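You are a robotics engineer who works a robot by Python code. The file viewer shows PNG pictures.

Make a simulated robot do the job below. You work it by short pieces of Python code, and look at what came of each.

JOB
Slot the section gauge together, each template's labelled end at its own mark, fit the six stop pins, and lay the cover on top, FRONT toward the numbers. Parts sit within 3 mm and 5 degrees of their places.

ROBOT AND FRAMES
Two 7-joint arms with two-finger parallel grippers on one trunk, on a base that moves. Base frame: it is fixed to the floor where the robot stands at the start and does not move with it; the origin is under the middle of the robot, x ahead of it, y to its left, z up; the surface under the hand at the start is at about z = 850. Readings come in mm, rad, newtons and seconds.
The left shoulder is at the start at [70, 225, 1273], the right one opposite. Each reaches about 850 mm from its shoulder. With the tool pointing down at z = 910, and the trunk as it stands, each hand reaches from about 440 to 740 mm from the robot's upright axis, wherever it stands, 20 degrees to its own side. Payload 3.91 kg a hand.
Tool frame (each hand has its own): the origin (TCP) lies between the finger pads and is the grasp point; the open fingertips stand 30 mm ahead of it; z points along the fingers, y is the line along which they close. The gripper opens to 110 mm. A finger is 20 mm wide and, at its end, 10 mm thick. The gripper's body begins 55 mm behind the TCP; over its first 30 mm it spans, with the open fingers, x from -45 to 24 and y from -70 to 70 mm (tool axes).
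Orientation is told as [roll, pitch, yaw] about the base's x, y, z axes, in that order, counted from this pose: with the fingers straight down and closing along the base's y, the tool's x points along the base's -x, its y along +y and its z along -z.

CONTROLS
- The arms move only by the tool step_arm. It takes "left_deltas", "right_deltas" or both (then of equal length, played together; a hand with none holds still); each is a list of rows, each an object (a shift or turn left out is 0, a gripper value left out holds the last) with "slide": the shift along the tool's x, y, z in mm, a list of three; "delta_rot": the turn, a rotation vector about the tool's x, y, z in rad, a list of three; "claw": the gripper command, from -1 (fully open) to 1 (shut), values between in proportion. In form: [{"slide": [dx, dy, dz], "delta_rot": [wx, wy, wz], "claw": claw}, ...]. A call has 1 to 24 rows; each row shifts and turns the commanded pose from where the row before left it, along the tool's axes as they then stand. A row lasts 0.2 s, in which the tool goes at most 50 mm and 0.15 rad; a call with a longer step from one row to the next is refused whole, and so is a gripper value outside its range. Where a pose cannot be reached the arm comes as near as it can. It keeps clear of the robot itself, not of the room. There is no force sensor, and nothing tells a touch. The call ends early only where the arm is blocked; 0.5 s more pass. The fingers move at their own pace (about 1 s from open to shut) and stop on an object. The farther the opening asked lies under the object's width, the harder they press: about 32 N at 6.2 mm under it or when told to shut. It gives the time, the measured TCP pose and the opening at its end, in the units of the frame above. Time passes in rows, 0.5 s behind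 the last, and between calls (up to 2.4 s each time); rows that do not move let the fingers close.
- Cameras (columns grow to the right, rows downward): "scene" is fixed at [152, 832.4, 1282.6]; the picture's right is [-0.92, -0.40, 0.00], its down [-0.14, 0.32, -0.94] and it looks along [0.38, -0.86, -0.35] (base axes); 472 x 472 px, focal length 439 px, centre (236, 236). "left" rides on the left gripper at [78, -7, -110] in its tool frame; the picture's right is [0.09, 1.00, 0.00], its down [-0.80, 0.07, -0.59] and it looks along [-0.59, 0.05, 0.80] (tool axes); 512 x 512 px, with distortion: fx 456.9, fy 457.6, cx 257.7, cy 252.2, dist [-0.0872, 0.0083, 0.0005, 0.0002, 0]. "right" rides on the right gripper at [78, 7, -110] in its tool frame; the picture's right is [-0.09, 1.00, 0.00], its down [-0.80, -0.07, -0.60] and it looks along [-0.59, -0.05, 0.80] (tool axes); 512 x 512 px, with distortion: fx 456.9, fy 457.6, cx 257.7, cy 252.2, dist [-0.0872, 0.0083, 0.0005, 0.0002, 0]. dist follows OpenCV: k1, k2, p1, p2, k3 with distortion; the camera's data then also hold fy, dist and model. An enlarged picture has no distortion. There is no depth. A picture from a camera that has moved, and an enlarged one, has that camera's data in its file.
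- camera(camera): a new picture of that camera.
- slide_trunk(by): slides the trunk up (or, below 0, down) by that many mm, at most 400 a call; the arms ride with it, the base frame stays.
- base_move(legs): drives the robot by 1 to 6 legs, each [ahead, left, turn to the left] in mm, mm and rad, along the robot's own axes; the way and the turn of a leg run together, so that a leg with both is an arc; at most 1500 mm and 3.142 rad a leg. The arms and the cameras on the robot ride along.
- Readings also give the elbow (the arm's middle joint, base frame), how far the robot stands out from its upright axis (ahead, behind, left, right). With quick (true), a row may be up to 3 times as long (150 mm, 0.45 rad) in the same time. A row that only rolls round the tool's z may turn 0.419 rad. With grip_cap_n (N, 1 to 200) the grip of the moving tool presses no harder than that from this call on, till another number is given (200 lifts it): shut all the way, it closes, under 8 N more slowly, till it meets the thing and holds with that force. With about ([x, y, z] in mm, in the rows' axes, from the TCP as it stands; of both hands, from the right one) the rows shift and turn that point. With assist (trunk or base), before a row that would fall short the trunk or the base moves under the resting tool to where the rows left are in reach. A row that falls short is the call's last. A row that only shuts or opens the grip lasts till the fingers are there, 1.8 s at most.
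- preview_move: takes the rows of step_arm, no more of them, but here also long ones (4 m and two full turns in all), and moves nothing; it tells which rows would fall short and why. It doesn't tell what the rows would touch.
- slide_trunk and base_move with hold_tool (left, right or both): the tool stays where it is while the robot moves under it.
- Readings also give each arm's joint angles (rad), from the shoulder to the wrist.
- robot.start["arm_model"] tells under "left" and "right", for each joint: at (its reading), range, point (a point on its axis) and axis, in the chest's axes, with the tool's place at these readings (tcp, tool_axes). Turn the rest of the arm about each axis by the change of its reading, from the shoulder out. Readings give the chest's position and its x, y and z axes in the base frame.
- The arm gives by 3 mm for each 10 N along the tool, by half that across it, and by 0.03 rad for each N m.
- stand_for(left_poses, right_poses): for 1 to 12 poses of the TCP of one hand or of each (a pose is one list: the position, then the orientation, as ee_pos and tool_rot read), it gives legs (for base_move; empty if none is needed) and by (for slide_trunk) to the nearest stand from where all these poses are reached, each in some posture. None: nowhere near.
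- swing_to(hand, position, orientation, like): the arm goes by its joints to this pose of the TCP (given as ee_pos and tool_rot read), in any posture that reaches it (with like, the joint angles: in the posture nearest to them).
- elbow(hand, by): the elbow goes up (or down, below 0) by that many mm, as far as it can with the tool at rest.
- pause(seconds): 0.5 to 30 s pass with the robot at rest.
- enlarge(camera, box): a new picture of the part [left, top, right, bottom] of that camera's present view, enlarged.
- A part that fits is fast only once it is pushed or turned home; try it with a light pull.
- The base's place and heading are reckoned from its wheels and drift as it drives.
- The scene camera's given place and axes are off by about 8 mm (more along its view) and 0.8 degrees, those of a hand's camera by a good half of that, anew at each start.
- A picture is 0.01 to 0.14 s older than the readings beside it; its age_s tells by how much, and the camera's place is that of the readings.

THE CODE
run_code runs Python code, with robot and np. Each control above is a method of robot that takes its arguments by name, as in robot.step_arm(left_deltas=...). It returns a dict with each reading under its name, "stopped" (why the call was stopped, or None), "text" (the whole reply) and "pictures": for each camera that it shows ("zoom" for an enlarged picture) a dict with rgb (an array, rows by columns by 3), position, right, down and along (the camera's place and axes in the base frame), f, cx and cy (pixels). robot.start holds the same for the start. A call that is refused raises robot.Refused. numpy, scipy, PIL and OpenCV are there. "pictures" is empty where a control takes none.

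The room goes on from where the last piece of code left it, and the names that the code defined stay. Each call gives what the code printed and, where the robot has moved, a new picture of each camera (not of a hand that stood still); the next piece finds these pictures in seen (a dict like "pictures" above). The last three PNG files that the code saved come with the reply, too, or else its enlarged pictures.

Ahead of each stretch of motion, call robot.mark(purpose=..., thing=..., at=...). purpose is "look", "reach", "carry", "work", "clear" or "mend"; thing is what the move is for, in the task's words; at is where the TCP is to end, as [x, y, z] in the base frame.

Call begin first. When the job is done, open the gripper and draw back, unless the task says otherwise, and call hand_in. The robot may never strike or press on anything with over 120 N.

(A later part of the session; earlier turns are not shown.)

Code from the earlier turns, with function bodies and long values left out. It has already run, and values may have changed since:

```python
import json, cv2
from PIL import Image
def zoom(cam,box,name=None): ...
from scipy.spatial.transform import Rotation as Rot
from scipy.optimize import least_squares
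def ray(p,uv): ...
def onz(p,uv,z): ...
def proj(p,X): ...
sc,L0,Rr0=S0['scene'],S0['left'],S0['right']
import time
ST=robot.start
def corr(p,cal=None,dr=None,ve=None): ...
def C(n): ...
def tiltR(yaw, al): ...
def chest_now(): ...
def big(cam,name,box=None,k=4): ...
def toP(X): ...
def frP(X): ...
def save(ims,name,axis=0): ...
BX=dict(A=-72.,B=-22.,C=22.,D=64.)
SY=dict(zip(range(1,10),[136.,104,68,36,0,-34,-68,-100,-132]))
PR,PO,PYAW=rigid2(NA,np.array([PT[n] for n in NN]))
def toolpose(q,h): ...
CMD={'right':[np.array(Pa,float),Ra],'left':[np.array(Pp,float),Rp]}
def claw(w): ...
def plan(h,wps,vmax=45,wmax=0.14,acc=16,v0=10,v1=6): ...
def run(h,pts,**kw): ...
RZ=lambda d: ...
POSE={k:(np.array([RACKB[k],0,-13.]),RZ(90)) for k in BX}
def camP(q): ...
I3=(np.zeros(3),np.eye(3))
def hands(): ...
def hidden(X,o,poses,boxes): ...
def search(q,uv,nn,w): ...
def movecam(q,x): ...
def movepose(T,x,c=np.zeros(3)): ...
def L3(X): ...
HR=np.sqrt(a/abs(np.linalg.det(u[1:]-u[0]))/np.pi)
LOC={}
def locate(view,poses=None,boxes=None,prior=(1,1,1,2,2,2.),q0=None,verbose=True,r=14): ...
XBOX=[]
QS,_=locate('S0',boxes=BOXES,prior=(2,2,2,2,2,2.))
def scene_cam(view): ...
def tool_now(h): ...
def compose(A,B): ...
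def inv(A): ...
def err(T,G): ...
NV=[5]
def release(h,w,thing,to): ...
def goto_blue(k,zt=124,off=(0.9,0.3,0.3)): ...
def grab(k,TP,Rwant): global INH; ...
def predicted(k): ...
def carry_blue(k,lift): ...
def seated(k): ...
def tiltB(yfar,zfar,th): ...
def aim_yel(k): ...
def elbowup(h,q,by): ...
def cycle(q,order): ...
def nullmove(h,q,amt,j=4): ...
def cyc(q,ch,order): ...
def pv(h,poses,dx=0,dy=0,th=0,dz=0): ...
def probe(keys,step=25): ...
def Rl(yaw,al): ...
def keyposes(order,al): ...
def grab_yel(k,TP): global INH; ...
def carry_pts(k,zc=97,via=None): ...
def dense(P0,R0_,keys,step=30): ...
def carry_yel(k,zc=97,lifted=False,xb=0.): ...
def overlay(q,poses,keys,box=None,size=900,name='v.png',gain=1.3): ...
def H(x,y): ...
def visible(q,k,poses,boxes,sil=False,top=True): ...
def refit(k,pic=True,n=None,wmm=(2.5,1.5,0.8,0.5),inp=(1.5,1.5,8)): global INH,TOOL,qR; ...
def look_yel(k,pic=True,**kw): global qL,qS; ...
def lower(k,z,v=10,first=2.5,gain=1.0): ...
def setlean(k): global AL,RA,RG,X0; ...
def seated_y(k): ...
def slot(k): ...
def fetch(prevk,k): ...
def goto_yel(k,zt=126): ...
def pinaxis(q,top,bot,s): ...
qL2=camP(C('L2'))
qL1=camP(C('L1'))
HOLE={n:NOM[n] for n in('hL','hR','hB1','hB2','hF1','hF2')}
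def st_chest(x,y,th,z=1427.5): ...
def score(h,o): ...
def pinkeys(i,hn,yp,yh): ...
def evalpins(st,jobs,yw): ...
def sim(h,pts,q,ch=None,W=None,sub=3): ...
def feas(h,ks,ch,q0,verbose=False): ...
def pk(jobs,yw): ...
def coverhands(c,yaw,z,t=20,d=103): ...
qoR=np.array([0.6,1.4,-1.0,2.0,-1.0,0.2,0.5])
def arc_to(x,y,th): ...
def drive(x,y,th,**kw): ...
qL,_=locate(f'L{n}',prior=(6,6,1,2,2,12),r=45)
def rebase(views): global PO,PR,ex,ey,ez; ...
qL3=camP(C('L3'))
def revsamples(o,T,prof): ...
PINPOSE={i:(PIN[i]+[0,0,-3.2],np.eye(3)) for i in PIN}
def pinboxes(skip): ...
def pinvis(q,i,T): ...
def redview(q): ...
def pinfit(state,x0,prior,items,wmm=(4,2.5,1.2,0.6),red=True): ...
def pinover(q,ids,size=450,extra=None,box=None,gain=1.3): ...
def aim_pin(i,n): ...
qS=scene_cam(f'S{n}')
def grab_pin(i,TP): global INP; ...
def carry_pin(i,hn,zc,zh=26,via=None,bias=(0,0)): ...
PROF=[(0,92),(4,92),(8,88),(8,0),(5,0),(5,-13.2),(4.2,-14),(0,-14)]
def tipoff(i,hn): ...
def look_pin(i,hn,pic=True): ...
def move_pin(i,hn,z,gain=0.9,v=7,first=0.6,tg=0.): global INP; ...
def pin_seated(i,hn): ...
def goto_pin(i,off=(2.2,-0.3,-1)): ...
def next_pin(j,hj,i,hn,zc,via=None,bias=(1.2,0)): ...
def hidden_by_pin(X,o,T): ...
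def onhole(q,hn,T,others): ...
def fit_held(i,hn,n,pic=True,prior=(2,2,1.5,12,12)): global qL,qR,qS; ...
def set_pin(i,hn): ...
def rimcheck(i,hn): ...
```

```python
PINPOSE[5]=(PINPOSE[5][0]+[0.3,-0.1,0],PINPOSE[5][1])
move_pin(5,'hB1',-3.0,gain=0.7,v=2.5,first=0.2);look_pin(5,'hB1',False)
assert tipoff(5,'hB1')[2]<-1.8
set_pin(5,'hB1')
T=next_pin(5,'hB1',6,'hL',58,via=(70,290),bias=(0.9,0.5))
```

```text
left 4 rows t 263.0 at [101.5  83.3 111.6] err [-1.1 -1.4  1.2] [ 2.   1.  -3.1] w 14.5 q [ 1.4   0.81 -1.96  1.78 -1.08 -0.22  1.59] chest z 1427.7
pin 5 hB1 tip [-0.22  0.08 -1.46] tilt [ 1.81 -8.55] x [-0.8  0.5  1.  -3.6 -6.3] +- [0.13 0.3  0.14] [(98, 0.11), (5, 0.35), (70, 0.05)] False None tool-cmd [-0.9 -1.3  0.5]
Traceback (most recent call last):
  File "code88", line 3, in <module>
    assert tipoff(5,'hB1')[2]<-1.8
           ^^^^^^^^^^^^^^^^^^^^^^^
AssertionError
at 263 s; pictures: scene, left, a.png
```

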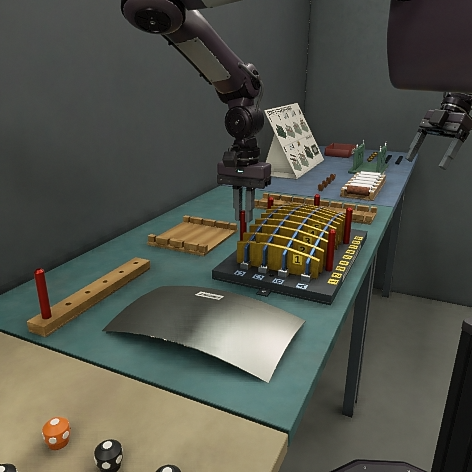

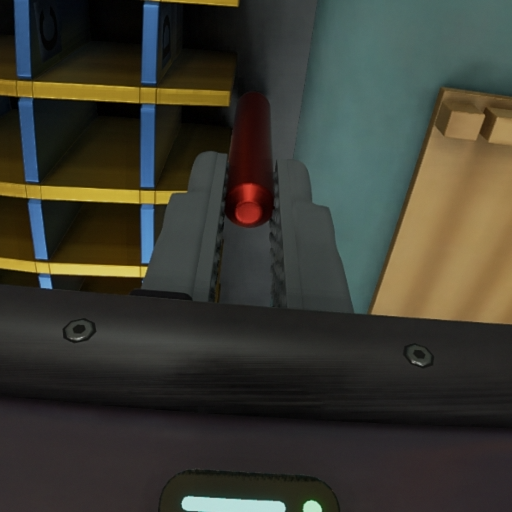

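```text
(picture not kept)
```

```python
rimcheck(5,'hB1')
```

```text
at 263 s; pictures: a.png
```

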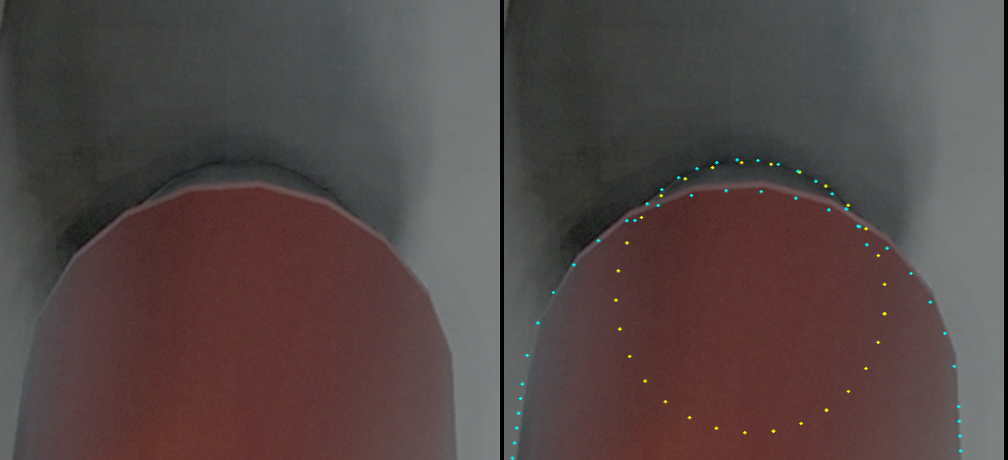

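```python
robot.mark(purpose='work',thing='stop pin 5',at=L3(HOLE['hB1']+[0,0,99]))
move_pin(5,'hB1',-16.0,gain=0,v=5);look_pin(5,'hB1');assert pin_seated(5,'hB1')
T=next_pin(5,'hB1',6,'hL',58,via=(70,290),bias=(0.9,0.5))
```

```text
left 4 rows t 264.1 at [101.7  83.   99.7] err [-1.  -1.7  3.8] [ 4.   1.  -1.1] w 14.5 q [ 1.37  0.79 -1.97  1.74 -1.06 -0.23  1.58] chest z 1427.1
pin 5 hB1 tip [ -0.27  -0.34 -14.13] tilt [-0.46 -3.77] x [-0.1  0.4 -0.7 -5.6 -1.2] +- [0.09 0.27 0.13] [(108, 0.05), (4, 0.57), (60, 0.04)] False None tool-cmd [-1.1 -1.7  3.1]
left 1 rows t 265.1 at [100.5  81.8  98. ] err [-2.2 -2.9  2.1] [ 4.   1.  -1.1] w 31.5 q [ 1.36  0.79 -1.97  1.74 -1.06 -0.23  1.58] chest z 1426.7
left 17 rows t 269.6 at [296.9 483.1  99.1] err [-0.4 -1.4  1.6] [ 4.   1.  -1.1] w 31.5 q [ 1.27  1.43 -1.99  1.13 -0.89  0.24  0.46] chest z 1429.3
shift [ 0.59  0.01  1.2  -0.7  -0.22  0.02] +- [0.17 0.32 0.68] [(0, 6, 137, 0.03)] 
 tool - pin [  1.91  -1.87 100.52] turn [ 2.83  1.55 -1.57] tool-cmd [-0.29 -1.57  3.02]
left 2 rows t 270.5 at [295.1 482.9  98. ] err [-0.2 -3.1  2.1] [ 7.3  3.2 -3.4] w 14.6 q [ 1.26  1.44 -1.99  1.14 -0.88  0.24  0.46] chest z 1429.3
left 16 rows t 274.2 at [  0.6 160.6 116.6] err [-0.3 -4.  -0. ] [-0.  -1.  -0.1] w 14.6 q [ 1.27  1.01 -1.97  2.17 -1.09 -0.49  1.73] chest z 1427.5
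pin 6 hL tip [ 1.   -2.63  3.44] tilt [-6.38  9.33] x [ -0.3   0.2   0.3 -10.6  -5.2] +- [0.07 0.17 0.08] [(96, 0.06), (36, 0.22), (167, 0.12)] True (29, [0.02, 0.03]) tool-cmd [-0.2 -2.4  0.6]
at 274 s; pictures: scene, left, a.png
```

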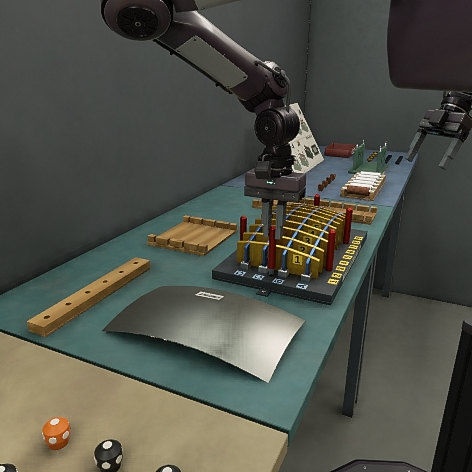

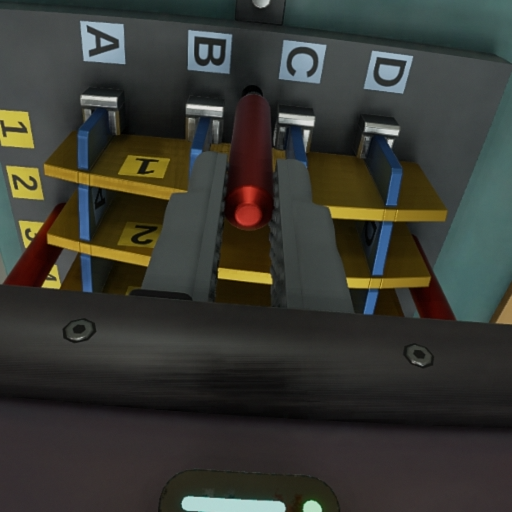

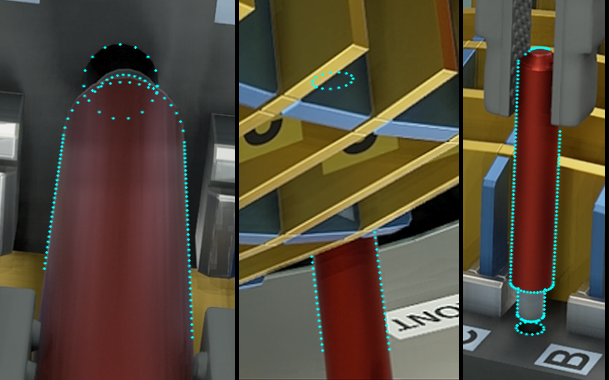

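```python
def polish(i,hn):
    T=PINPOSE[i];cams=[qL,qS];c=np.array([0,0,80.]);best=None
    for dy in(0,0.5,1.0,-0.5):
        T0=movepose(T,np.array([0,0,0,dy/0.094,0,0]),c);mk=lambda x:movepose(T0,np.r_[x,0],c)
        x,sd,info=pinfit(lambda x:(cams,{i:mk(x)}),np.zeros(5),(1,1,1,8,8),[(0,i),(1,i)],wmm=(0.9,0.6,0.5));T1=mk(x)
        print(dy,T1[0]+T1[1]@[0,0,-14]-HOLE[hn],T1[1][:2,2]*1e3,info)
        if best is None or dy==1.0:best=T1
    return best
PINPOSE[6]=polish(6,'hL');rimcheck(6,'hL')
z=zoom('scene',[250,250,290,290]);z.update({k:QS[k] for k in('position','right','down','along')});z['name']='zz'
th=np.linspace(0,6.28,30);Image.fromarray(pinover(z,[6],500,HOLE['hL']+HR*np.c_[np.cos(th),np.sin(th),0*th],[100,100,400,400])).save('b.png')
```

```text
0 [ 0.91 -2.03  3.59] [-5.46  2.75] [(0, 6, 102, 0.05), (1, 6, 169, 0.14)]
0.5 [ 0.83 -1.7   3.89] [-3.24 -6.08] [(0, 6, 101, 0.04), (1, 6, 167, 0.13)]
1.0 [ 0.82 -1.7   3.87] [-2.92 -6.98] [(0, 6, 101, 0.03), (1, 6, 167, 0.12)]
-0.5 [ 1.03 -2.68  3.49] [-7.63 12.98] [(0, 6, 102, 0.07), (1, 6, 170, 0.1)]
at 274 s; pictures: a.png, b.png
```

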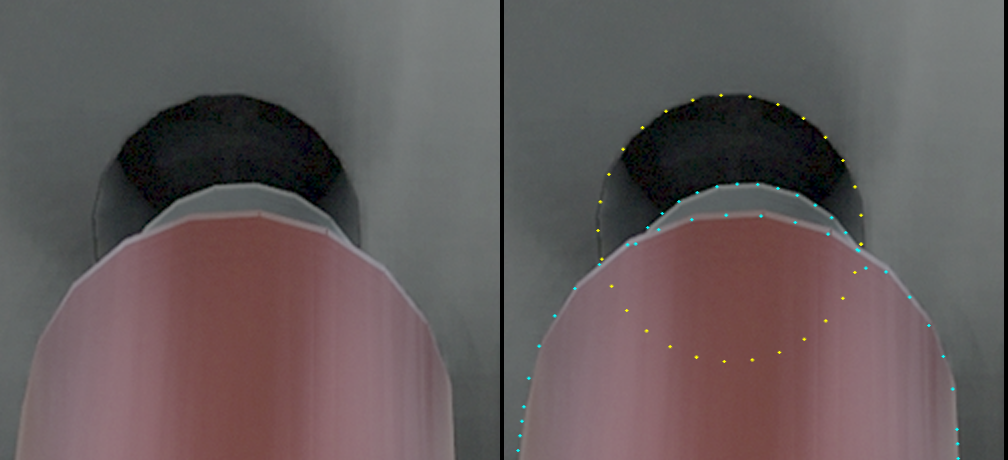

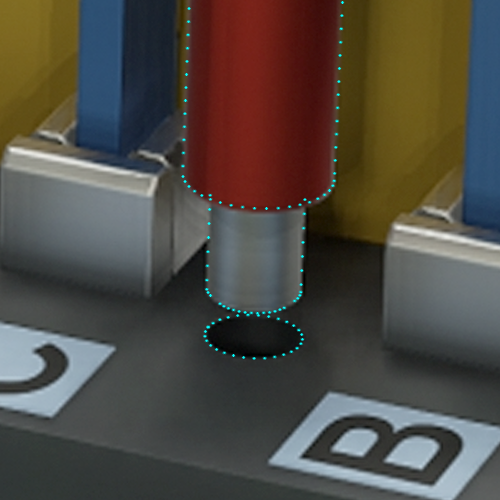

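```python
move_pin(6,'hL',1.3,v=2.5,first=0.6);look_pin(6,'hL',False);rimcheck(6,'hL')
```

```text
left 3 rows t 275.9 at [ -0.8 165.  113.2] err [-1.  -1.1 -0.9] [-0.  -1.  -0.1] w 14.6 q [ 1.26  1.02 -1.98  2.17 -1.08 -0.5   1.72] chest z 1427.4
pin 6 hL tip [-0.04  0.45  0.73] tilt [-5.94  7.89] x [ -0.1   0.5  -0.1 -14.5  -2.9] +- [0.07 0.17 0.08] [(100, 0.07), (38, 0.17), (153, 0.12)] True None tool-cmd [-0.5 -0.9  0.2]
at 276 s; pictures: scene, left, a.png
```

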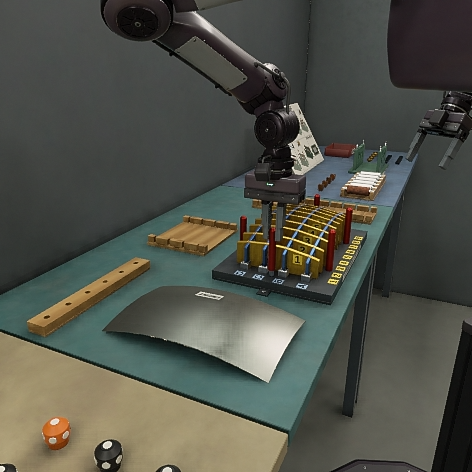

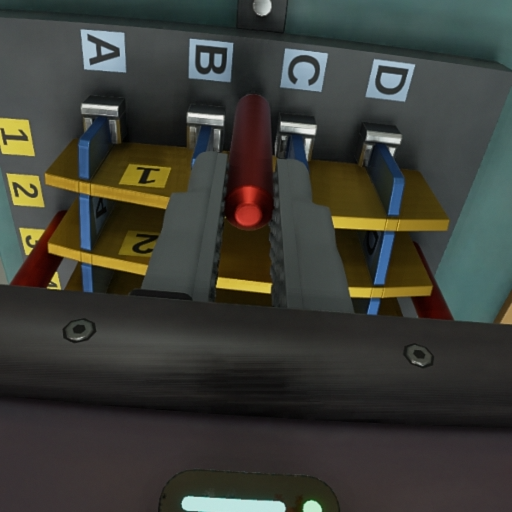

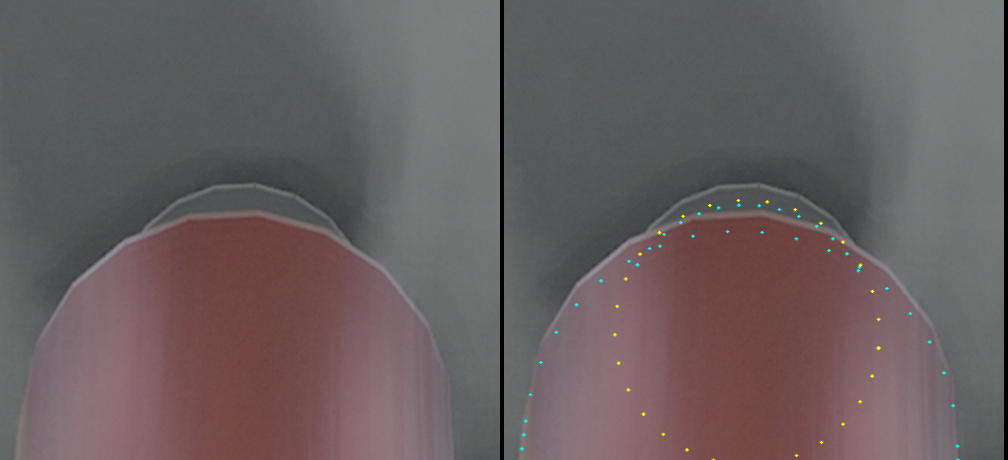

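```python
PINPOSE[6]=polish(6,'hL')
move_pin(6,'hL',-2.8,gain=0.85,v=2.2,first=0.1);look_pin(6,'hL',False);PINPOSE[6]=polish(6,'hL');rimcheck(6,'hL')
z=zoom('scene',[255,255,285,285],'b.png')
```

```text
0 [-0.04  0.48  0.78] [-6.22 10.49] [(0, 6, 103, 0.06), (1, 6, 152, 0.12)]
0.5 [-0.23  1.34  1.16] [-2.18 -4.73] [(0, 6, 103, 0.03), (1, 6, 151, 0.18)]
1.0 [-0.22  1.39  1.16] [-2.26 -6.96] [(0, 6, 104, 0.03), (1, 6, 151, 0.17)]
-0.5 [-0.03  0.45  0.78] [-6.53 11.6 ] [(0, 6, 102, 0.07), (1, 6, 152, 0.12)]
left 4 rows t 277.0 at [ -0.7 164.2 109.7] err [-1.  -0.7 -0.4] [ 2.  -3.  -0.1] w 14.6 q [ 1.25  1.01 -1.98  2.16 -1.07 -0.51  1.71] chest z 1427.4
pin 6 hL tip [-0.23 -0.32 -2.83] tilt [-4.47 -5.24] x [-0.1 -0.  -0.1 -2.5 -1.2] +- [0.07 0.16 0.1 ] [(83, 0.05), (36, 0.13), (144, 0.11)] True None tool-cmd [-0.8 -1.3  0.3]
0 [-0.26 -0.21 -2.91] [-3.32 -9.07] [(0, 6, 83, 0.05), (1, 6, 130, 0.14)]
0.5 [-0.28 -0.04 -2.95] [ -2.76 -12.58] [(0, 6, 84, 0.05), (1, 6, 130, 0.15)]
1.0 [-0.29  0.03 -2.99] [ -2.39 -14.83] [(0, 6, 84, 0.04), (1, 6, 130, 0.16)]
-0.5 [-0.24 -0.28 -2.87] [-3.74 -6.98] [(0, 6, 83, 0.05), (1, 6, 130, 0.13)]
at 277 s; pictures: scene, left, a.png, b.png
```

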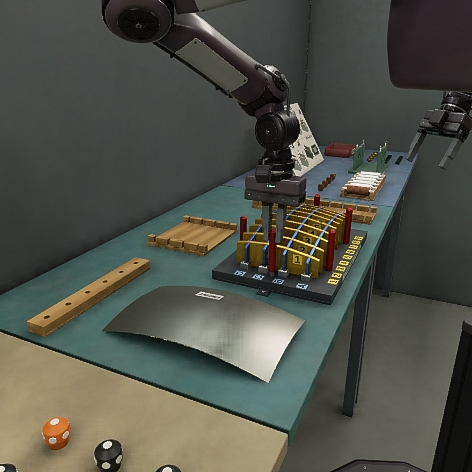

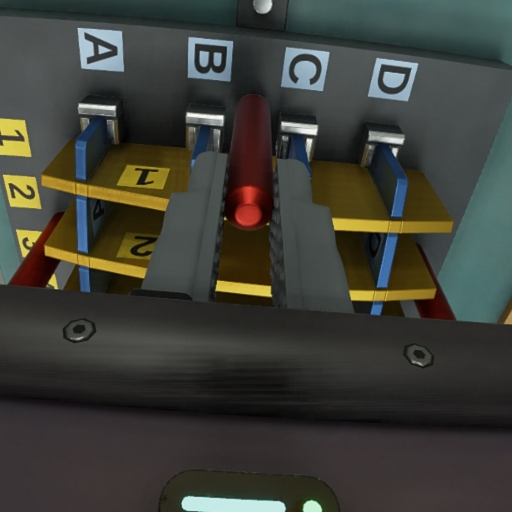

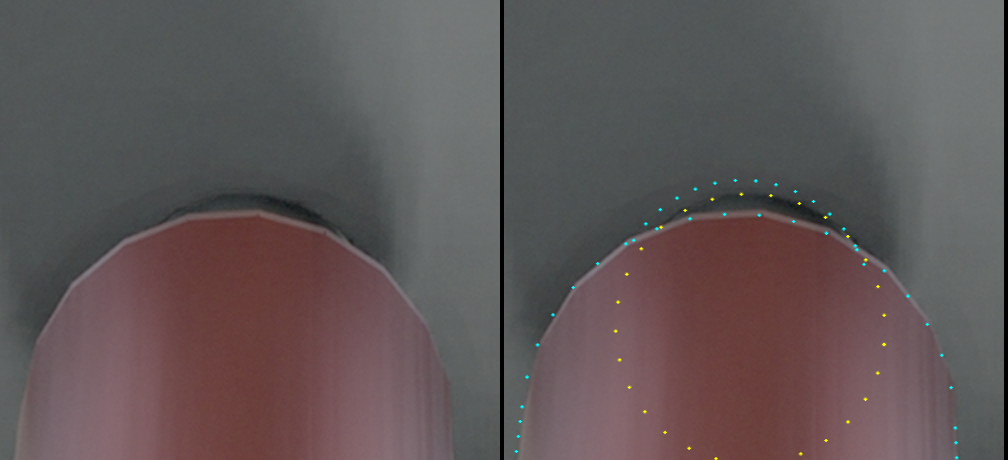

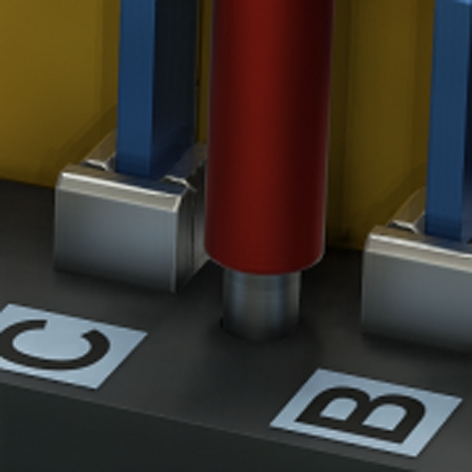

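```python
robot.mark(purpose='work',thing='stop pin 6',at=L3(HOLE['hL']+[0,0,99]))
move_pin(6,'hL',-16.5,gain=0,v=5);look_pin(6,'hL',False);assert pin_seated(6,'hL');PINPOSE[6]=(HOLE['hL'].copy(),np.eye(3))
big('scene','S98',[95,270,315,390],k=6);qSc=scene_cam('S98')
# cover outline in the gauge's frame
ys=[155]+list(SY.values())+[-155];xs=[-92]+list(BX.values())+[92]
RIM=np.array([[-92,y,0] for y in ys]+[[x,-155,0] for x in xs[1:]]+[[92,y,0] for y in ys[::-1][1:]]+[[x,155,0] for x in xs[::-1][1:-1]],float);RIM[:,2]=H(RIM[:,0],RIM[:,1])
cor=np.array([[x,y,H(x,y)] for x in(-92,92) for y in(-155,155)]);cc=cor.mean(0);nrm=np.linalg.svd(cor-cc)[2][-1];nrm*=np.sign(nrm[2]);print('corner plane',cc,nrm)
w=np.cross(nrm,[0,0,1]);Rlev=Rot.from_rotvec(w/np.linalg.norm(w)*np.arcsin(np.linalg.norm(w))).as_matrix()
COV=(np.array([46.5,363,-20.5])-RZ(90)@Rlev@cc,RZ(90)@Rlev)
def rimsamp(step=4.,dz=0.):
    S=[];D=[]
    for a,b in zip(RIM,np.roll(RIM,-1,0)):
        L=np.linalg.norm(b-a)
        for u in np.linspace(2/L,1-2/L,max(2,int(L/step))):S.append(a+(b-a)*u+[0,0,dz]);D.append((b-a)/L)
    return np.array(S),np.array(D)
RS,RD=rimsamp()
def covvis(q,T):
    X=RS@T[1].T+T[0];uv=proj(q,X);Hh,W=q['rgb'].shape[:2];m=(uv[:,0]>25)&(uv[:,0]<W-25)&(uv[:,1]>25)&(uv[:,1]<Hh-20)&((X-q['position'])@q['along']>20)
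    c=(q['position']-T[0])@T[1];d=c-RS;d/=np.linalg.norm(d,axis=1)[:,None];ts=np.linspace(2,330,80);Q=RS[:,None]+d[:,None]*ts[None,:,None]
    ins=(np.abs(Q[...,0])<92)&(np.abs(Q[...,1])<155);below=Q[...,2]<H(Q[...,0],Q[...,1])
    m&=~((ins&below).any(1)&(ins&~below).any(1))
    return m,X,uv
def covover(q,T,size=700,box=None,gain=1.3,dz=0):
    m,X,uv=covvis(q,T);uv=uv[m];Hh,W=q['rgb'].shape[:2]
    if not len(uv):return np.zeros((8,8,3),np.uint8)
    l,t,r,b=[int(v) for v in(box or [max(uv[:,0].min()-50,0),max(uv[:,1].min()-50,0),min(uv[:,0].max()+50,W),min(uv[:,1].max()+50,Hh)])]
    s=size/max(r-l,b-t);im=cv2.warpAffine(cv2.GaussianBlur(q['rgb'],(0,0),max(.3,.4/s)),np.array([[s,0,-s*l],[0,s,-s*t]],float),(int((r-l)*s),int((b-t)*s)),flags=cv2.INTER_CUBIC);im=(255*(im/255.)**(1/gain)).astype(np.uint8)
    for u,v in uv:cv2.circle(im,(int((u-l)*s*16),int((v-t)*s*16)),14,(255,0,0),-1,cv2.LINE_AA,4)
    return im
def covfit(cams,T0,prior=(3,3,2,15,15,15),wmm=(4,2.5,1.5,1.),occl=None):
    x=np.zeros(6);prior=np.array(prior,float);c=np.array([0,0,70.])
    for wm in wmm:
        T=movepose(T0,x,c);M=[]
        for q in cams:
            m,X,uv=covvis(q,T)
            if occl is not None:i=np.nonzero(m)[0];m[i[occl(q,X[i])]]=False
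            if m.sum()<3:continue
            X=X[m];uv=uv[m];d=proj(q,X+.1*RD[m]@T[1].T)-uv;d/=np.linalg.norm(d,axis=1)[:,None];nn=np.c_[-d[:,1],d[:,0]];ppm=q['f']/np.median((X-q['position'])@q['along'])
            so,ok=search(q,uv,nn,max(2,wm*ppm));M.append((q,RS[m][ok],(uv+nn*so[:,None])[ok],nn[ok],ppm))
        def f(x,det=False):
            T=movepose(T0,x,c);r=[((proj(q,S@T[1].T+T[0])-mm)*nn).sum(1)/ppm for q,S,mm,nn,ppm in M]
            if det:return r
            r=np.concatenate(r)/(0.4*wm);return np.r_[np.sign(r)*np.sqrt(np.log1p(r*r))*0.7,x/prior]
        o=least_squares(f,x,x_scale=prior);x=o.x
    print('cover fit',x.round(1),'+-',np.sqrt(np.diag(np.linalg.inv(o.jac.T@o.jac))).round(2),[(len(r),round(float(np.median(np.abs(r))),2)) for r in f(x,True)]);return movepose(T0,x,c)
COV=covfit([qSc,qL1,qL2,qL3],COV)
print(cor@COV[1].T+COV[0]);print('long edges',np.array([[x,y,H(x,y)] for x in(-92,92) for y in(-51.5,0,51.5)])@COV[1].T+COV[0])
save([covover(qSc,COV,1100),np.concatenate([np.pad(i,((0,450-i.shape[0]),(0,4),(0,0))) for i in(covover(qL1,COV,450),covover(qL2,COV,450),covover(qL3,COV,450))],1)],'a.png')
z=zoom('scene',[170,325,210,365],'b.png')
```

```text
left 4 rows t 278.0 at [ -1.  162.2  99.4] err [-1.4 -2.7  2.8] [ 3.  -2.  -4.1] w 14.6 q [ 1.23  1.   -1.98  2.13 -1.04 -0.52  1.69] chest z 1428.1
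pin 6 hL tip [ -0.34  -0.64 -13.94] tilt [3.28 4.65] x [  0.3   1.4  -0.3 -20.8   5.4] +- [0.08 0.23 0.12] [(110, 0.1), (26, 0.41), (123, 0.33)] True None tool-cmd [-0.7 -1.5  3.2]
corner plane [ 0.    0.   44.85] [-0.05  0.05  1.  ]
cover fit [ 0.6 -0.5 -0.4 -4.1  1.3 -0.7] +- [0.07 0.05 0.06 0.54 0.48 0.51] [(229, 0.13), (90, 0.15), (75, 0.1), (84, 0.15)]
[[ 202.09  270.36  -20.77]
 [-108.25  270.22  -20.36]
 [ 202.42  454.56  -21.52]
 [-107.93  454.43  -21.1 ]]
long edges [[ 99.48 271.39   0.26]
 [ 48.05 271.5    2.92]
 [ -3.63 271.34   0.4 ]
 [ 99.81 455.6   -0.49]
 [ 48.38 455.71   2.17]
 [ -3.3  455.55  -0.35]]
at 278 s; pictures: scene, left, a.png, b.png
```

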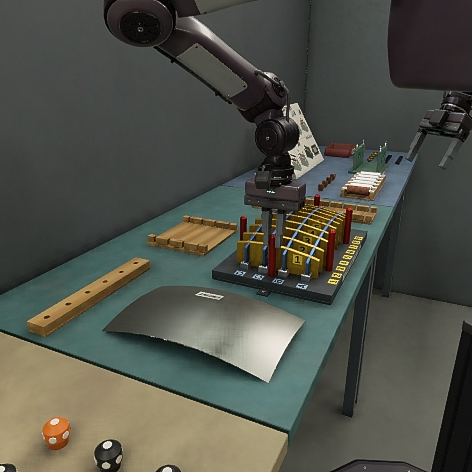

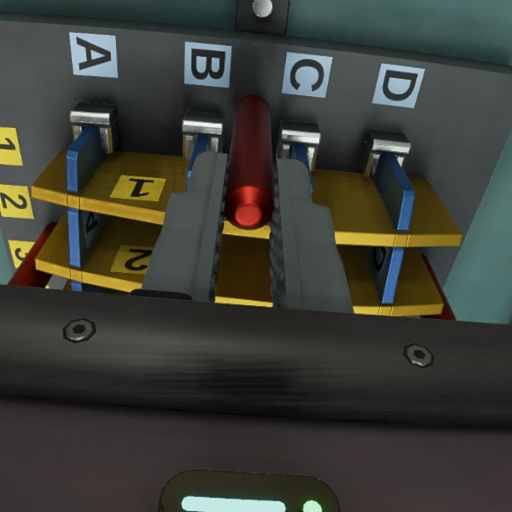

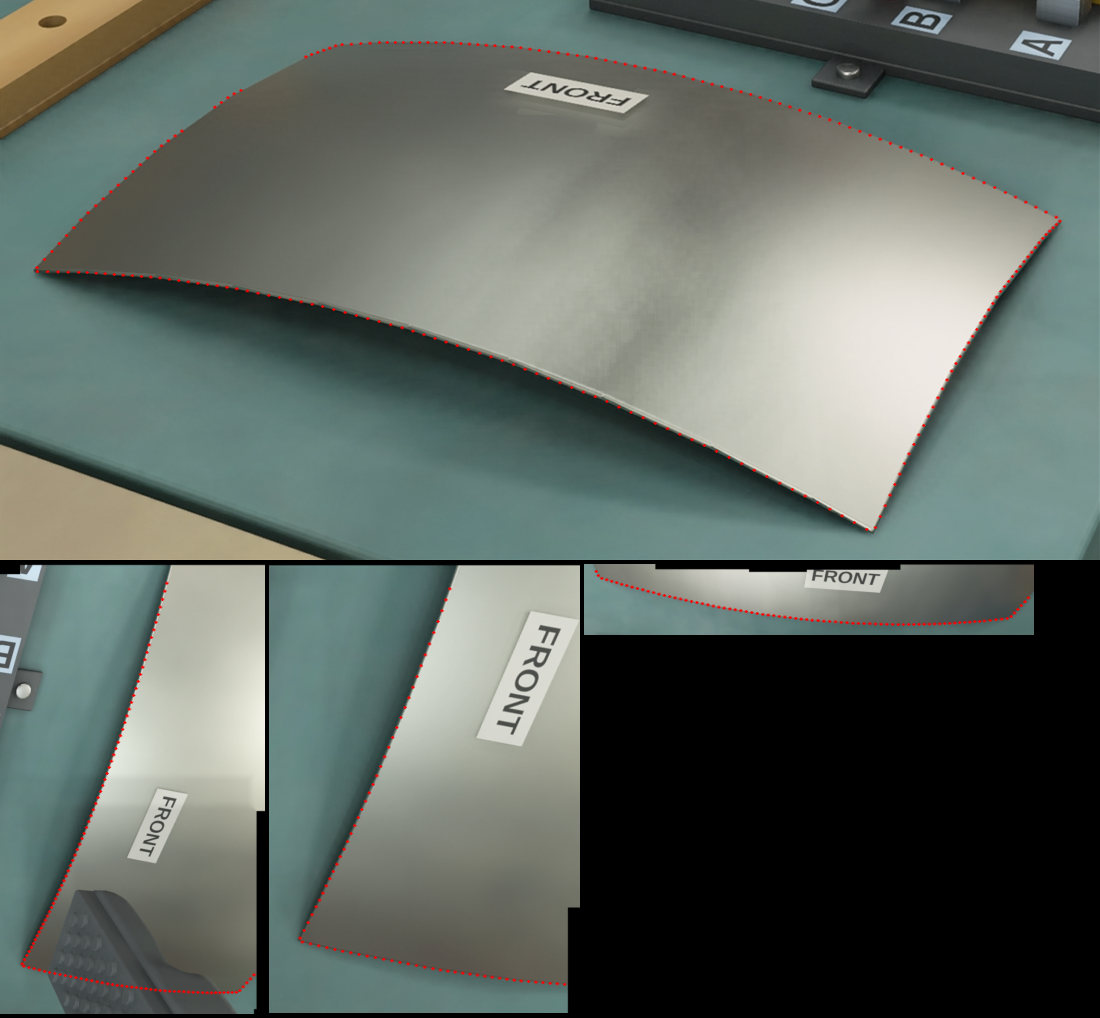

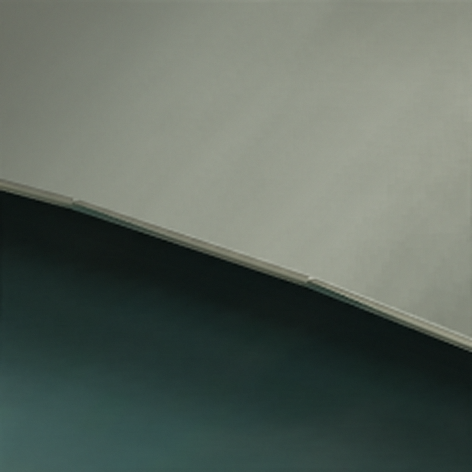

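```python
TL=18.;ZT=13.5
def hand_on_table(h,gap=0.,dz=0.):
    s=1 if h=='left' else -1;t=np.radians(TL);zc=(ZT+10*np.sin(t)-0.3)/np.cos(t);out=10*np.cos(t)+zc*np.sin(t)
    return np.array([48.0,363.5+s*(92.1+out+gap),ZT+dz]),tiltR(-90*s,TL)
SQ=3.0
HOLD={h:compose(inv(COV),hand_on_table(h,-SQ)) for h in('left','right')}
CM=np.array([0,0,70.])
def covpath(u,lift=128,dz=78):
    a=COV[0]+COV[1]@CM+[0,0,lift];b=CM+[0,0,dz];R=Rot.from_rotvec(Rot.from_matrix(COV[1].T).as_rotvec()*u).as_matrix()@COV[1]
    return (a+(b-a)*u-R@CM,R)
def W(T):return frP(T[0]),PR@T[1]
def hk(h):
    Ts=[hand_on_table(h,14,110),hand_on_table(h,14)]+[compose(covpath(u),HOLD[h]) for u in(0,.25,.5,.75,1)]+[compose(I3,HOLD[h])]
    return [W(T) for T in Ts]
t=time.time();res=[]
for x in(-20,30,80,120):
    for y in(100,160,220,280):
        for th in(-0.3,-0.5,-0.7,-0.9):
            ch=st_chest(x,y,th,1428);m=[feas(h,hk(h),ch,qoR) for h in('left','right')];res.append((min(m),np.round(m,2),x,y,th))
res.sort(key=lambda r:-r[0]);print(time.time()-t)
for r in res[:8]:print(r[1:])
for h in('left','right'):feas(h,hk(h),st_chest(*res[0][2:],1428),qoR,True)
print('from here',[feas(h,hk(h),chest_now(),qoR) for h in('left','right')])
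```

```text
8.125535011291504
(array([0.2 , 0.12]), 120, 160, -0.5)
(array([ 0.11, -0.01]), 120, 100, -0.3)
(array([ 0.13, -0.02]), 80, 160, -0.5)
(array([ 0.12, -0.1 ]), 120, 220, -0.7)
(array([ 0.26, -0.17]), 120, 100, -0.5)
(array([-0.18,  0.25]), 80, 220, -0.5)
(array([ 0.17, -0.32]), 120, 160, -0.7)
(array([ 0.2 , -0.37]), 80, 220, -0.7)
[ 48. 484. 124.] 0.0 0.26 [ 0.23  1.82 -1.31  2.25 -0.31 -0.12  0.67] [ 59. 523.  53.] 222
[ 48. 484.  14.] 0.0 0.6 [ 0.15  1.47 -1.36  1.91 -0.23 -0.15  0.55] [ 78. 524. -48.] 257
[ 48. 467. 142.] 0.0 0.2 [ 0.25  1.84 -1.26  2.32 -0.37 -0.15  0.73] [ 57. 522.  59.] 205
[ 75. 369. 146.] 0.0 0.29 [ 0.36  1.43 -0.97  2.22 -0.93 -0.23  0.63] [ 98. 522. -53.] 171
[ 97. 256. 151.] 0.0 0.3 [ 0.99  0.98 -1.44  1.99 -1.17 -0.19  0.54] [222. 466. -98.] 182
[107. 131. 157.] 0.0 0.37 [ 1.4   0.48 -1.83  1.63 -1.09  0.07  0.4 ] [336. 349. -52.] 210
[103.   1. 163.] 0.0 0.3 [ 1.51 -0.1  -2.03  1.03 -1.08  0.43  0.08] [362. 180. -27.] 164
[103.   1.  85.] 0.0 0.2 [ 1.31 -0.2  -2.09  0.76 -1.03  0.41 -0.05] [345. 151. -83.] 141
[ 48. 243. 124.] 0.0 0.44 [ 1.22  0.09 -1.81  1.58 -1.02 -0.17  0.96] [ 347. -230. -106.] 149
[ 48. 243.  14.] 0.0 0.18 [ 0.98  0.02 -1.86  1.25 -0.87 -0.22  0.67] [ 313. -211. -171.] 123
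[ 48. 260. 142.] 0.0 0.41 [ 1.25  0.05 -1.79  1.59 -1.05 -0.17  1.02] [ 350. -217.  -98.] 137
[ -4. 177. 145.] 0.0 0.49 [ 1.23  0.42 -1.82  1.97 -0.98 -0.4   1.33] [ 330. -326.  -98.] 101
[-50. 109. 148.] 0.0 0.3 [ 1.14  0.74 -1.81  2.21 -0.92 -0.63  1.53] [ 277. -411. -101.] 65
[-85.  52. 150.] 0.0 0.17 [ 1.    1.02 -1.75  2.34 -0.82 -0.8   1.66] [ 211. -467.  -96.] 41
[-104.    1.  152.] 0.0 0.12 [ 0.87  1.2  -1.67  2.39 -0.73 -0.91  1.84] [ 162. -495.  -82.] 48
[-104.    1.   74.] 0.0 0.34 [ 0.65  1.12 -1.71  2.17 -0.28 -0.9   1.43] [ 153. -484. -118.] 92
from here [np.float64(0.26962426151371965), np.float64(-1.2542074170002775)]
at 278 s; pictures: none, as the robot has not moved
```

```python
def ride(T,s0,s1):
    """plate-frame pose after riding along from stand s0 to s1"""
    Rz=Rot.from_euler('z',s1[2]-s0[2]).as_matrix();P=Rz@(frP(T[0])-[s0[0],s0[1],0])+[s1[0],s1[1],0];return toP(P),PR.T@Rz@PR@T[1]
def between(A,B,u,c=CM):
    R=Rot.from_rotvec(Rot.from_matrix(B[1]@A[1].T).as_rotvec()*u).as_matrix()@A[1];a=A[0]+A[1]@c;b=B[0]+B[1]@c;return (a+(b-a)*u-R@c,R)
s_now=ST['robot x, y, heading']
def trial(s1,s2,verbose=False):
    out=[]
    for h in('left','right'):
        q=np.array(ST[h+'_joint angles']);T=(toP(CMD[h][0]),PR.T@CMD[h][1])
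        if h=='left':T=(T[0]+[0,0,75],T[1]);q=sim(h,[W(T)],q)[-1][0]
        T=ride(T,s_now,s1);c1=st_chest(*s1,1428);c2=st_chest(*s2,1428)
        o1=sim(h,dense(*W(T),[W(hand_on_table(h,14,130)),W(hand_on_table(h,14)),W(compose(covpath(0),HOLD[h]))],70),q,c1,sub=1)
        A=ride(covpath(0),s1,s2);B=covpath(1)
        o2=sim(h,[W(compose(between(A,B,u),HOLD[h])) for u in np.linspace(0,1,7)]+[W(compose(I3,HOLD[h]))],o1[-1][0],c2,sub=1)
        el=min(np.linalg.norm(c1[0]+c1[1]@a[1][3]-[152,832,1283]) for a in o1)
        out.append((score(h,o1),score(h,o2),round(el)))
        if verbose:
            for a in o1[-4:]+o2[::3]+o2[-1:]:print(h,a[0],a[1][3].round(0))
    return min(min(a[0][0],a[1][0]) for a in out),out
res=[]
for s1 in[(60,160,0.1),(40,170,0.25),(60,190,0.0),(20,200,0.15),(80,170,-0.1)]:
    for s2 in[(60,120,-0.8),(60,160,-0.8),(30,90,-0.75),(80,150,-0.95)]:
        m,o=trial(s1,s2);res.append((round(m,2),s1,s2,[(round(a[0][0],2),round(a[1][0],2),a[2]) for a in o]))
res.sort(key=lambda r:-r[0])
for r in res[:8]:print(r)
trial(res[0][1],res[0][2],True);print(ride(covpath(0),res[0][1],res[0][2])[0])
```

```text
(np.float64(0.17), (40, 170, 0.25), (60, 160, -0.8), [(np.float64(0.26), np.float64(0.4), 180), (np.float64(0.24), np.float64(0.17), 1049)])
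(np.float64(0.17), (20, 200, 0.15), (60, 160, -0.8), [(np.float64(0.26), np.float64(0.41), 171), (np.float64(0.19), np.float64(0.17), 1018)])
(np.float64(0.15), (60, 160, 0.1), (60, 160, -0.8), [(np.float64(0.27), np.float64(0.39), 221), (np.float64(0.15), np.float64(0.15), 1050)])
(np.float64(0.14), (60, 160, 0.1), (80, 150, -0.95), [(np.float64(0.27), np.float64(0.4), 221), (np.float64(0.15), np.float64(0.14), 1050)])
(np.float64(0.14), (40, 170, 0.25), (80, 150, -0.95), [(np.float64(0.26), np.float64(0.42), 180), (np.float64(0.24), np.float64(0.14), 1049)])
(np.float64(0.14), (20, 200, 0.15), (80, 150, -0.95), [(np.float64(0.26), np.float64(0.42), 171), (np.float64(0.19), np.float64(0.14), 1018)])
(np.float64(0.13), (60, 190, 0.0), (60, 160, -0.8), [(np.float64(0.26), np.float64(0.39), 236), (np.float64(0.13), np.float64(0.13), 1028)])
(np.float64(0.13), (60, 190, 0.0), (80, 150, -0.95), [(np.float64(0.26), np.float64(0.4), 236), (np.float64(0.13), np.float64(0.13), 1028)])
left [ 1.27  0.47 -1.91  1.39 -0.88  0.08  0.61] [328. 347. -86.]
left [ 1.16  0.37 -1.96  1.18 -0.78  0.11  0.53] [ 325.  319. -121.]
left [ 1.27  0.45 -1.9   1.39 -0.88  0.07  0.63] [329. 342. -88.]
left [ 1.37  0.51 -1.84  1.54 -0.99  0.07  0.72] [331. 356. -58.]
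left [ 1.37  0.51 -1.84  1.54 -0.99  0.07  0.72] [331. 356. -58.]
left [ 1.46  0.48 -1.91  1.41 -1.03  0.22  0.4 ] [339. 349. -38.]
left [ 1.53  0.42 -2.    1.27 -1.07  0.35  0.08] [347. 332. -19.]
left [ 1.38  0.32 -2.06  1.08 -0.95  0.35  0.01] [349. 306. -64.]
right [ 0.5   0.9  -1.03  1.79 -1.03 -0.44  0.77] [ 171. -448. -168.]
right [ 0.45  0.82 -1.09  1.6  -0.86 -0.42  0.6 ] [ 170. -430. -190.]
right [ 0.51  0.88 -1.03  1.78 -1.03 -0.45  0.78] [ 175. -442. -173.]
right [ 0.59  0.9  -0.97  1.92 -1.23 -0.43  0.97] [ 188. -447. -158.]
right [ 0.59  0.9  -0.97  1.92 -1.23 -0.43  0.97] [ 188. -447. -158.]
right [ 0.56  0.78 -1.01  2.02 -1.21 -0.68  1.33] [ 194. -423. -183.]
right [ 0.56  0.57 -1.07  2.01 -1.3  -0.97  1.73] [ 213. -370. -216.]
right [ 0.5   0.62 -1.24  1.85 -0.79 -0.94  1.32] [ 194. -381. -220.]
[-76.36 -49.66  62.33]
at 278 s; pictures: none, as the robot has not moved
```

```python
scw=dict(sc);scw.update(position=frP(QS['position']),right=PR@QS['right'],down=PR@QS['down'],along=PR@QS['along'])
for z in(200,250,300,350):print(z,[round(float(np.linalg.norm(onz(scw,uv,z)[:2]-[110.6,0]))) for uv in[(293,470),(306,452),(325,440),(370,437),(400,447),(425,462)]])
print('far leg',onz(scw,(348,416),0),'table corner',onz(scw,(288,433),850),onz(scw,(0,331),850))
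r=robot.camera(camera='right');pr=dict(r['pictures']['right'],cam='right',stand=0);pr=corr(pr)
Image.fromarray(cv2.resize((255*(pr['rgb'][0:260,250:512]/255.)**0.6).astype(np.uint8),None,fx=3,fy=3)).save('a.png')
for uv in[(385,0),(410,0),(440,190),(462,190),(500,140),(511,140)]:
    o,d=ray(pr,uv);print(uv,[(o+d*(y-o[1])/d[1]).round(0).tolist() for y in(340,440)])
print(ST['stands out'])
```

```text
200 [268, 289, 305, 312, 303, 290]
250 [247, 256, 263, 261, 251, 240]
300 [232, 229, 225, 210, 198, 191]
350 [225, 209, 192, 160, 146, 143]
far leg [ 267.98 -590.08    0.  ] table corner [258.85 409.46 850.  ] [781.55 385.44 850.  ]
(385, 0) [[320.0, 340.0, 136.0], [354.0, 440.0, 10.0]]
(410, 0) [[263.0, 340.0, 190.0], [290.0, 440.0, 71.0]]
(440, 190) [[311.0, 340.0, 695.0], [344.0, 440.0, 640.0]]
(462, 190) [[271.0, 340.0, 713.0], [299.0, 440.0, 660.0]]
(500, 140) [[182.0, 340.0, 648.0], [198.0, 440.0, 586.0]]
(511, 140) [[164.0, 340.0, 657.0], [179.0, 440.0, 597.0]]
[400.0, 265.0, 539.0, 593.0]
at 278 s; pictures: a.png
```

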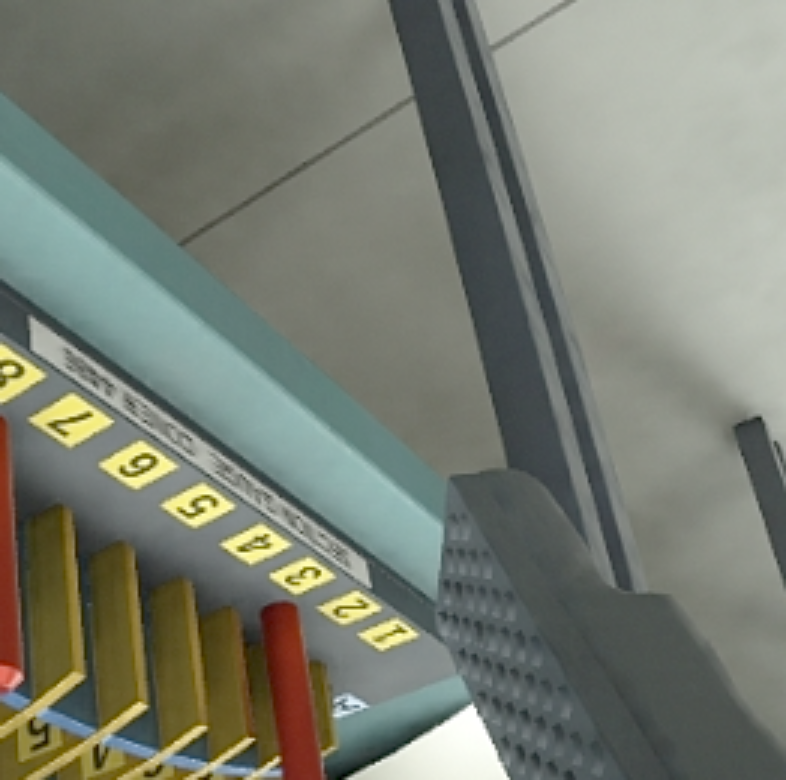

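```python
res=[]
for s1 in[(25,150,0.25),(10,175,0.2),(30,140,0.3),(0,190,0.2)]:
    for s2 in[(55,125,-0.8),(40,140,-0.8),(60,115,-0.7),(45,135,-0.7)]:
        m,o=trial(s1,s2);res.append((round(float(m),2),s1,s2,[(round(float(a[0][0]),2),round(float(a[1][0]),2),a[2]) for a in o],[round(np.hypot(285-s[0],340-s[1])) for s in(s1,s2)]))
res.sort(key=lambda r:-r[0])
for r in res[:6]:print(r)
print(trial(res[0][1],res[0][2])[1])
```

```text
(0.13, (25, 150, 0.25), (40, 140, -0.8), [(0.26, 0.4, 196), (0.21, 0.13, 1050)], [322, 316])
(0.13, (25, 150, 0.25), (45, 135, -0.7), [(0.26, 0.39, 196), (0.21, 0.13, 1050)], [322, 316])
(0.13, (10, 175, 0.2), (40, 140, -0.8), [(0.26, 0.4, 181), (0.19, 0.13, 1028)], [321, 316])
(0.13, (10, 175, 0.2), (45, 135, -0.7), [(0.26, 0.4, 181), (0.19, 0.13, 1028)], [321, 316])
(0.13, (30, 140, 0.3), (40, 140, -0.8), [(0.26, 0.4, 203), (0.23, 0.13, 1059)], [324, 316])
(0.13, (30, 140, 0.3), (45, 135, -0.7), [(0.26, 0.39, 203), (0.23, 0.13, 1059)], [324, 316])
[((np.float64(0.2636747656786169), 0.26, 5, 133, 127, np.float64(2.04)), (np.float64(0.39925252284952517), 0.4, 5, 141, 223, np.float64(2.05)), 196), ((np.float64(0.20942209241204957), 0.21, 5, 231, 199, np.float64(1.5)), (np.float64(0.12688142260180157), 0.13, 5, 159, 108, np.float64(1.35)), 1050)]
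at 278 s; pictures: none, as the robot has not moved
```

```python
release('left',32,'stop pin 6',HOLE['hL']+[0,0,178])
p0=toP(CMD['left'][0]);run('left',plan('left',[dict(P=frP([p0[0],p0[1],178]),v=28,c=claw(93))],v0=8,v1=8))
robot.mark(purpose='reach',thing='cover',at=L3(hand_on_table('left')[0]))
r=drive(25,150,0.25)
NV[0]+=1;n=NV[0];big('left',f'L{n}');big('right',f'R{n}');XBOX[:]=pinboxes(None)
qL,okL=locate(f'L{n}',prior=(6,6,1,2,2,12),r=45);qR,okR=locate(f'R{n}',prior=(6,6,1,2,2,12),r=45)
save([covover(qL,COV,600),covover(qR,COV,600)],'a.png',1)
```

```text
left 1 rows t 278.8 at [ -0.9 163.4  96.8] err [-1.2 -1.5  0.2] [ 5.  -2.  -4.1] w 31.4 q [ 1.22  0.99 -1.98  2.12 -1.04 -0.52  1.69] chest z 1427.7
left 4 rows t 280.3 at [ -0.8 161.2 178.4] err [-1.1 -3.7  0.4] [ 3.  -2.  -2.1] w 93.3 q [ 1.39  1.06 -1.89  2.32 -1.27 -0.39  1.87] chest z 1431.4
base [ 25.8  153.4    0.24] t 283.3
right [422.1, -30.1, 1079.3] [ 5.8  0.4 -0.7] [ 0.6 -0.7  4.7]
left [257.2, 425.9, 1048.3] [ 4.8 -2.4  0.1] [4.1 1.9 2.9]
L90 no landmarks
R90 n 37 med px 0.27 shift [-1.2  -6.06 -0.28 -0.76 -0.74  3.18] +- [0.7  0.54 0.42 1.84 1.56 1.41]
at 283 s; pictures: scene, right, left, a.png
```

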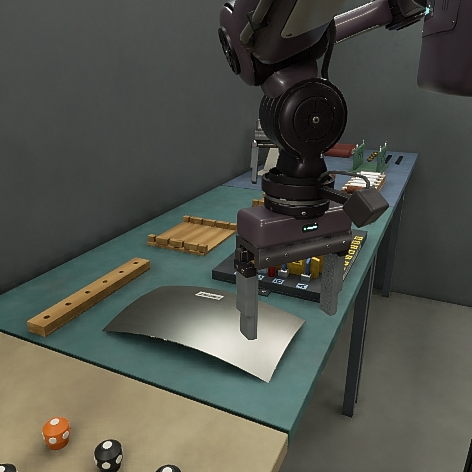

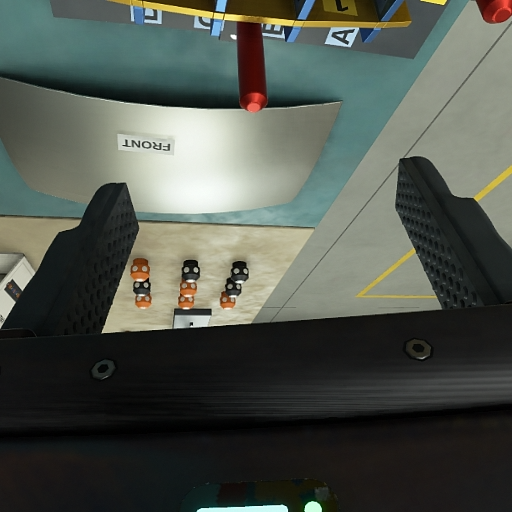

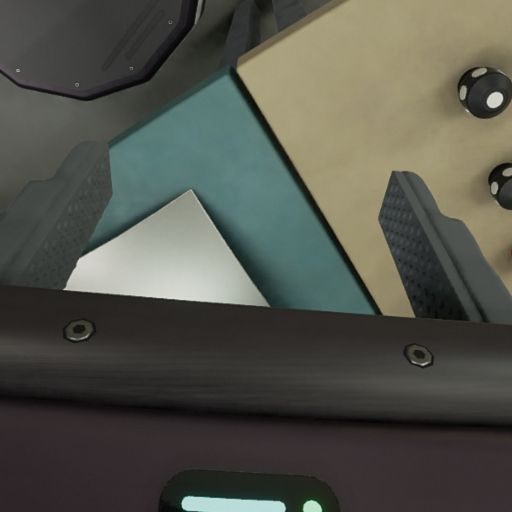

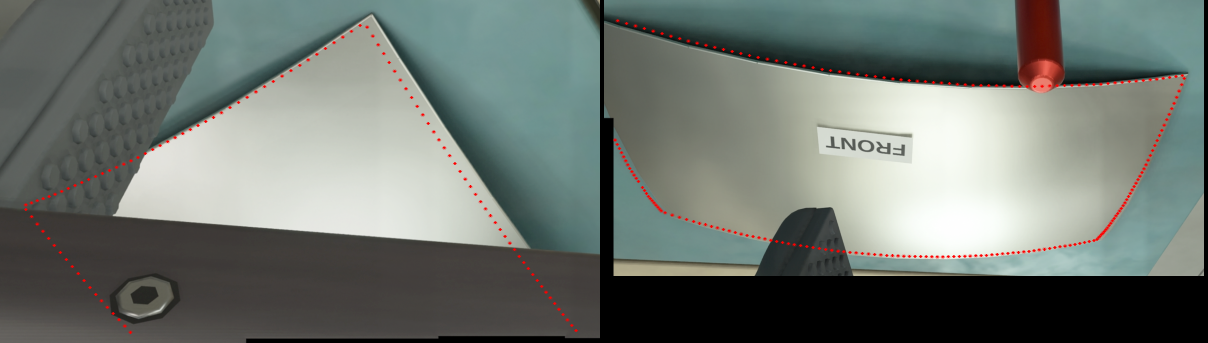

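```python
FRQ=(np.array([[40.4,303.91,11.26],[40.55,323.78,13.8],[90.57,323.75,11.56],[90.38,303.84,9.05]])-COV[0])@COV[1];print(FRQ,H(FRQ[:,0],FRQ[:,1]))
LS=[];LD=[]
for a,b in zip(FRQ,np.roll(FRQ,-1,0)):
    L=np.linalg.norm(b-a)
    for u in np.linspace(.08,.92,int(L/2)):LS.append(a+(b-a)*u);LD.append((b-a)/L)
RS,RD=rimsamp(dz=0.3);RS=np.r_[RS,LS];RD=np.r_[RD,LD]
def occl(q,X):return hidden(X,q['position'],POSE,hands()+pinboxes(None))
def covstate(state,x0,prior,wmm=(7,4,2.5,1.5,1.)):
    x=np.array(x0,float);prior=np.array(prior,float)
    for wm in wmm:
        cams,T=state(x);M=[]
        for ci,q in enumerate(cams):
            m,X,uv=covvis(q,T);i=np.nonzero(m)[0]
            if len(i):m[i[occl(q,X[i])]]=False
            if m.sum()<3:continue
            X=X[m];uv=uv[m];d=proj(q,X+.1*RD[m]@T[1].T)-uv;d/=np.linalg.norm(d,axis=1)[:,None];nn=np.c_[-d[:,1],d[:,0]];ppm=q['f']/np.median((X-q['position'])@q['along'])
            so,ok=search(q,uv,nn,max(2,wm*ppm))
            if wm>2:ok&=(np.nonzero(m)[0]<len(RS)-len(LS))
            if ok.any():M.append((ci,RS[m][ok],(uv+nn*so[:,None])[ok],nn[ok],ppm))
        def f(x,det=False):
            cams,T=state(x);r=[((proj(cams[ci],S@T[1].T+T[0])-mm)*nn).sum(1)/ppm for ci,S,mm,nn,ppm in M]
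            if det:return r
            r=np.concatenate(r)/(0.35*wm);return np.r_[np.sign(r)*np.sqrt(np.log1p(r*r))*0.7,x/prior]
        o=least_squares(f,x,x_scale=prior,max_nfev=30);x=o.x
    return x,np.sqrt(np.diag(np.linalg.inv(o.jac.T@o.jac))),[(m[0],len(r),round(float(np.median(np.abs(r))),2)) for m,r in zip(M,f(x,True))]
def covcams(n,drift=(5,5,10)):
    q0=[camP(C(f'L{n}')),camP(C(f'R{n}'))];piv=np.array([0,300,0.])
    def state(x):
        out=[]
        for j,q in enumerate(q0):
            d=np.r_[x[:2],0]+np.cross([0,0,x[2]*1e-3],q['position']-piv);out.append(movecam(q,np.r_[d,0,0,x[2]]+x[3+6*j:9+6*j]))
        return out,COV
    x,sd,info=covstate(state,np.zeros(15),list(drift)+[.8,.8,.8,1.3,1.3,1.3]*2);cams=state(x)[0];print(x.round(1),sd[:3].round(1),info)
    LOC[f'L{n}'],LOC[f'R{n}']=cams;return cams
qL,qR=covcams(n);save([covover(qL,COV,600),covover(qR,COV,700)],'a.png',1)
rebase([f'L{n}',f'R{n}'])
for h,q in(('left',qL),('right',qR)):
    P,R=toolpose(q,h);print(h,P,(frP(P)-CMD[h][0]).round(1),Rot.from_matrix(PR@R@CMD[h][1].T).as_rotvec()*1e3)
```

```text
[[-60.06   8.11  73.63]
 [-40.35   8.12  77.19]
 [-40.29 -41.95  77.37]
 [-60.04 -41.92  73.83]] [72.18 76.   76.71 72.88]
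[ -0.2  -7.1 -14.2  -0.    0.4  -0.2   0.2   0.1   0.4   0.   -0.6   1.2  -3.2   0.8  -0.4] [0.7 0.6 1.5] [(0, 36, 0.03), (1, 261, 0.15)]
rebase [ -4.52  -7.13 -14.38] [ 0.1 -0.6 -0.4 -0.1  0.6  0.2]
left [-162.9   543.68  177.88] [ 5.2 -1.7 -0.1] [4.27 2.25 3.1 ]
right [ 15.86  91.75 210.67] [ 5.6 -0.2  0.9] [-2.61  1.75  5.5 ]
at 283 s; pictures: a.png
```

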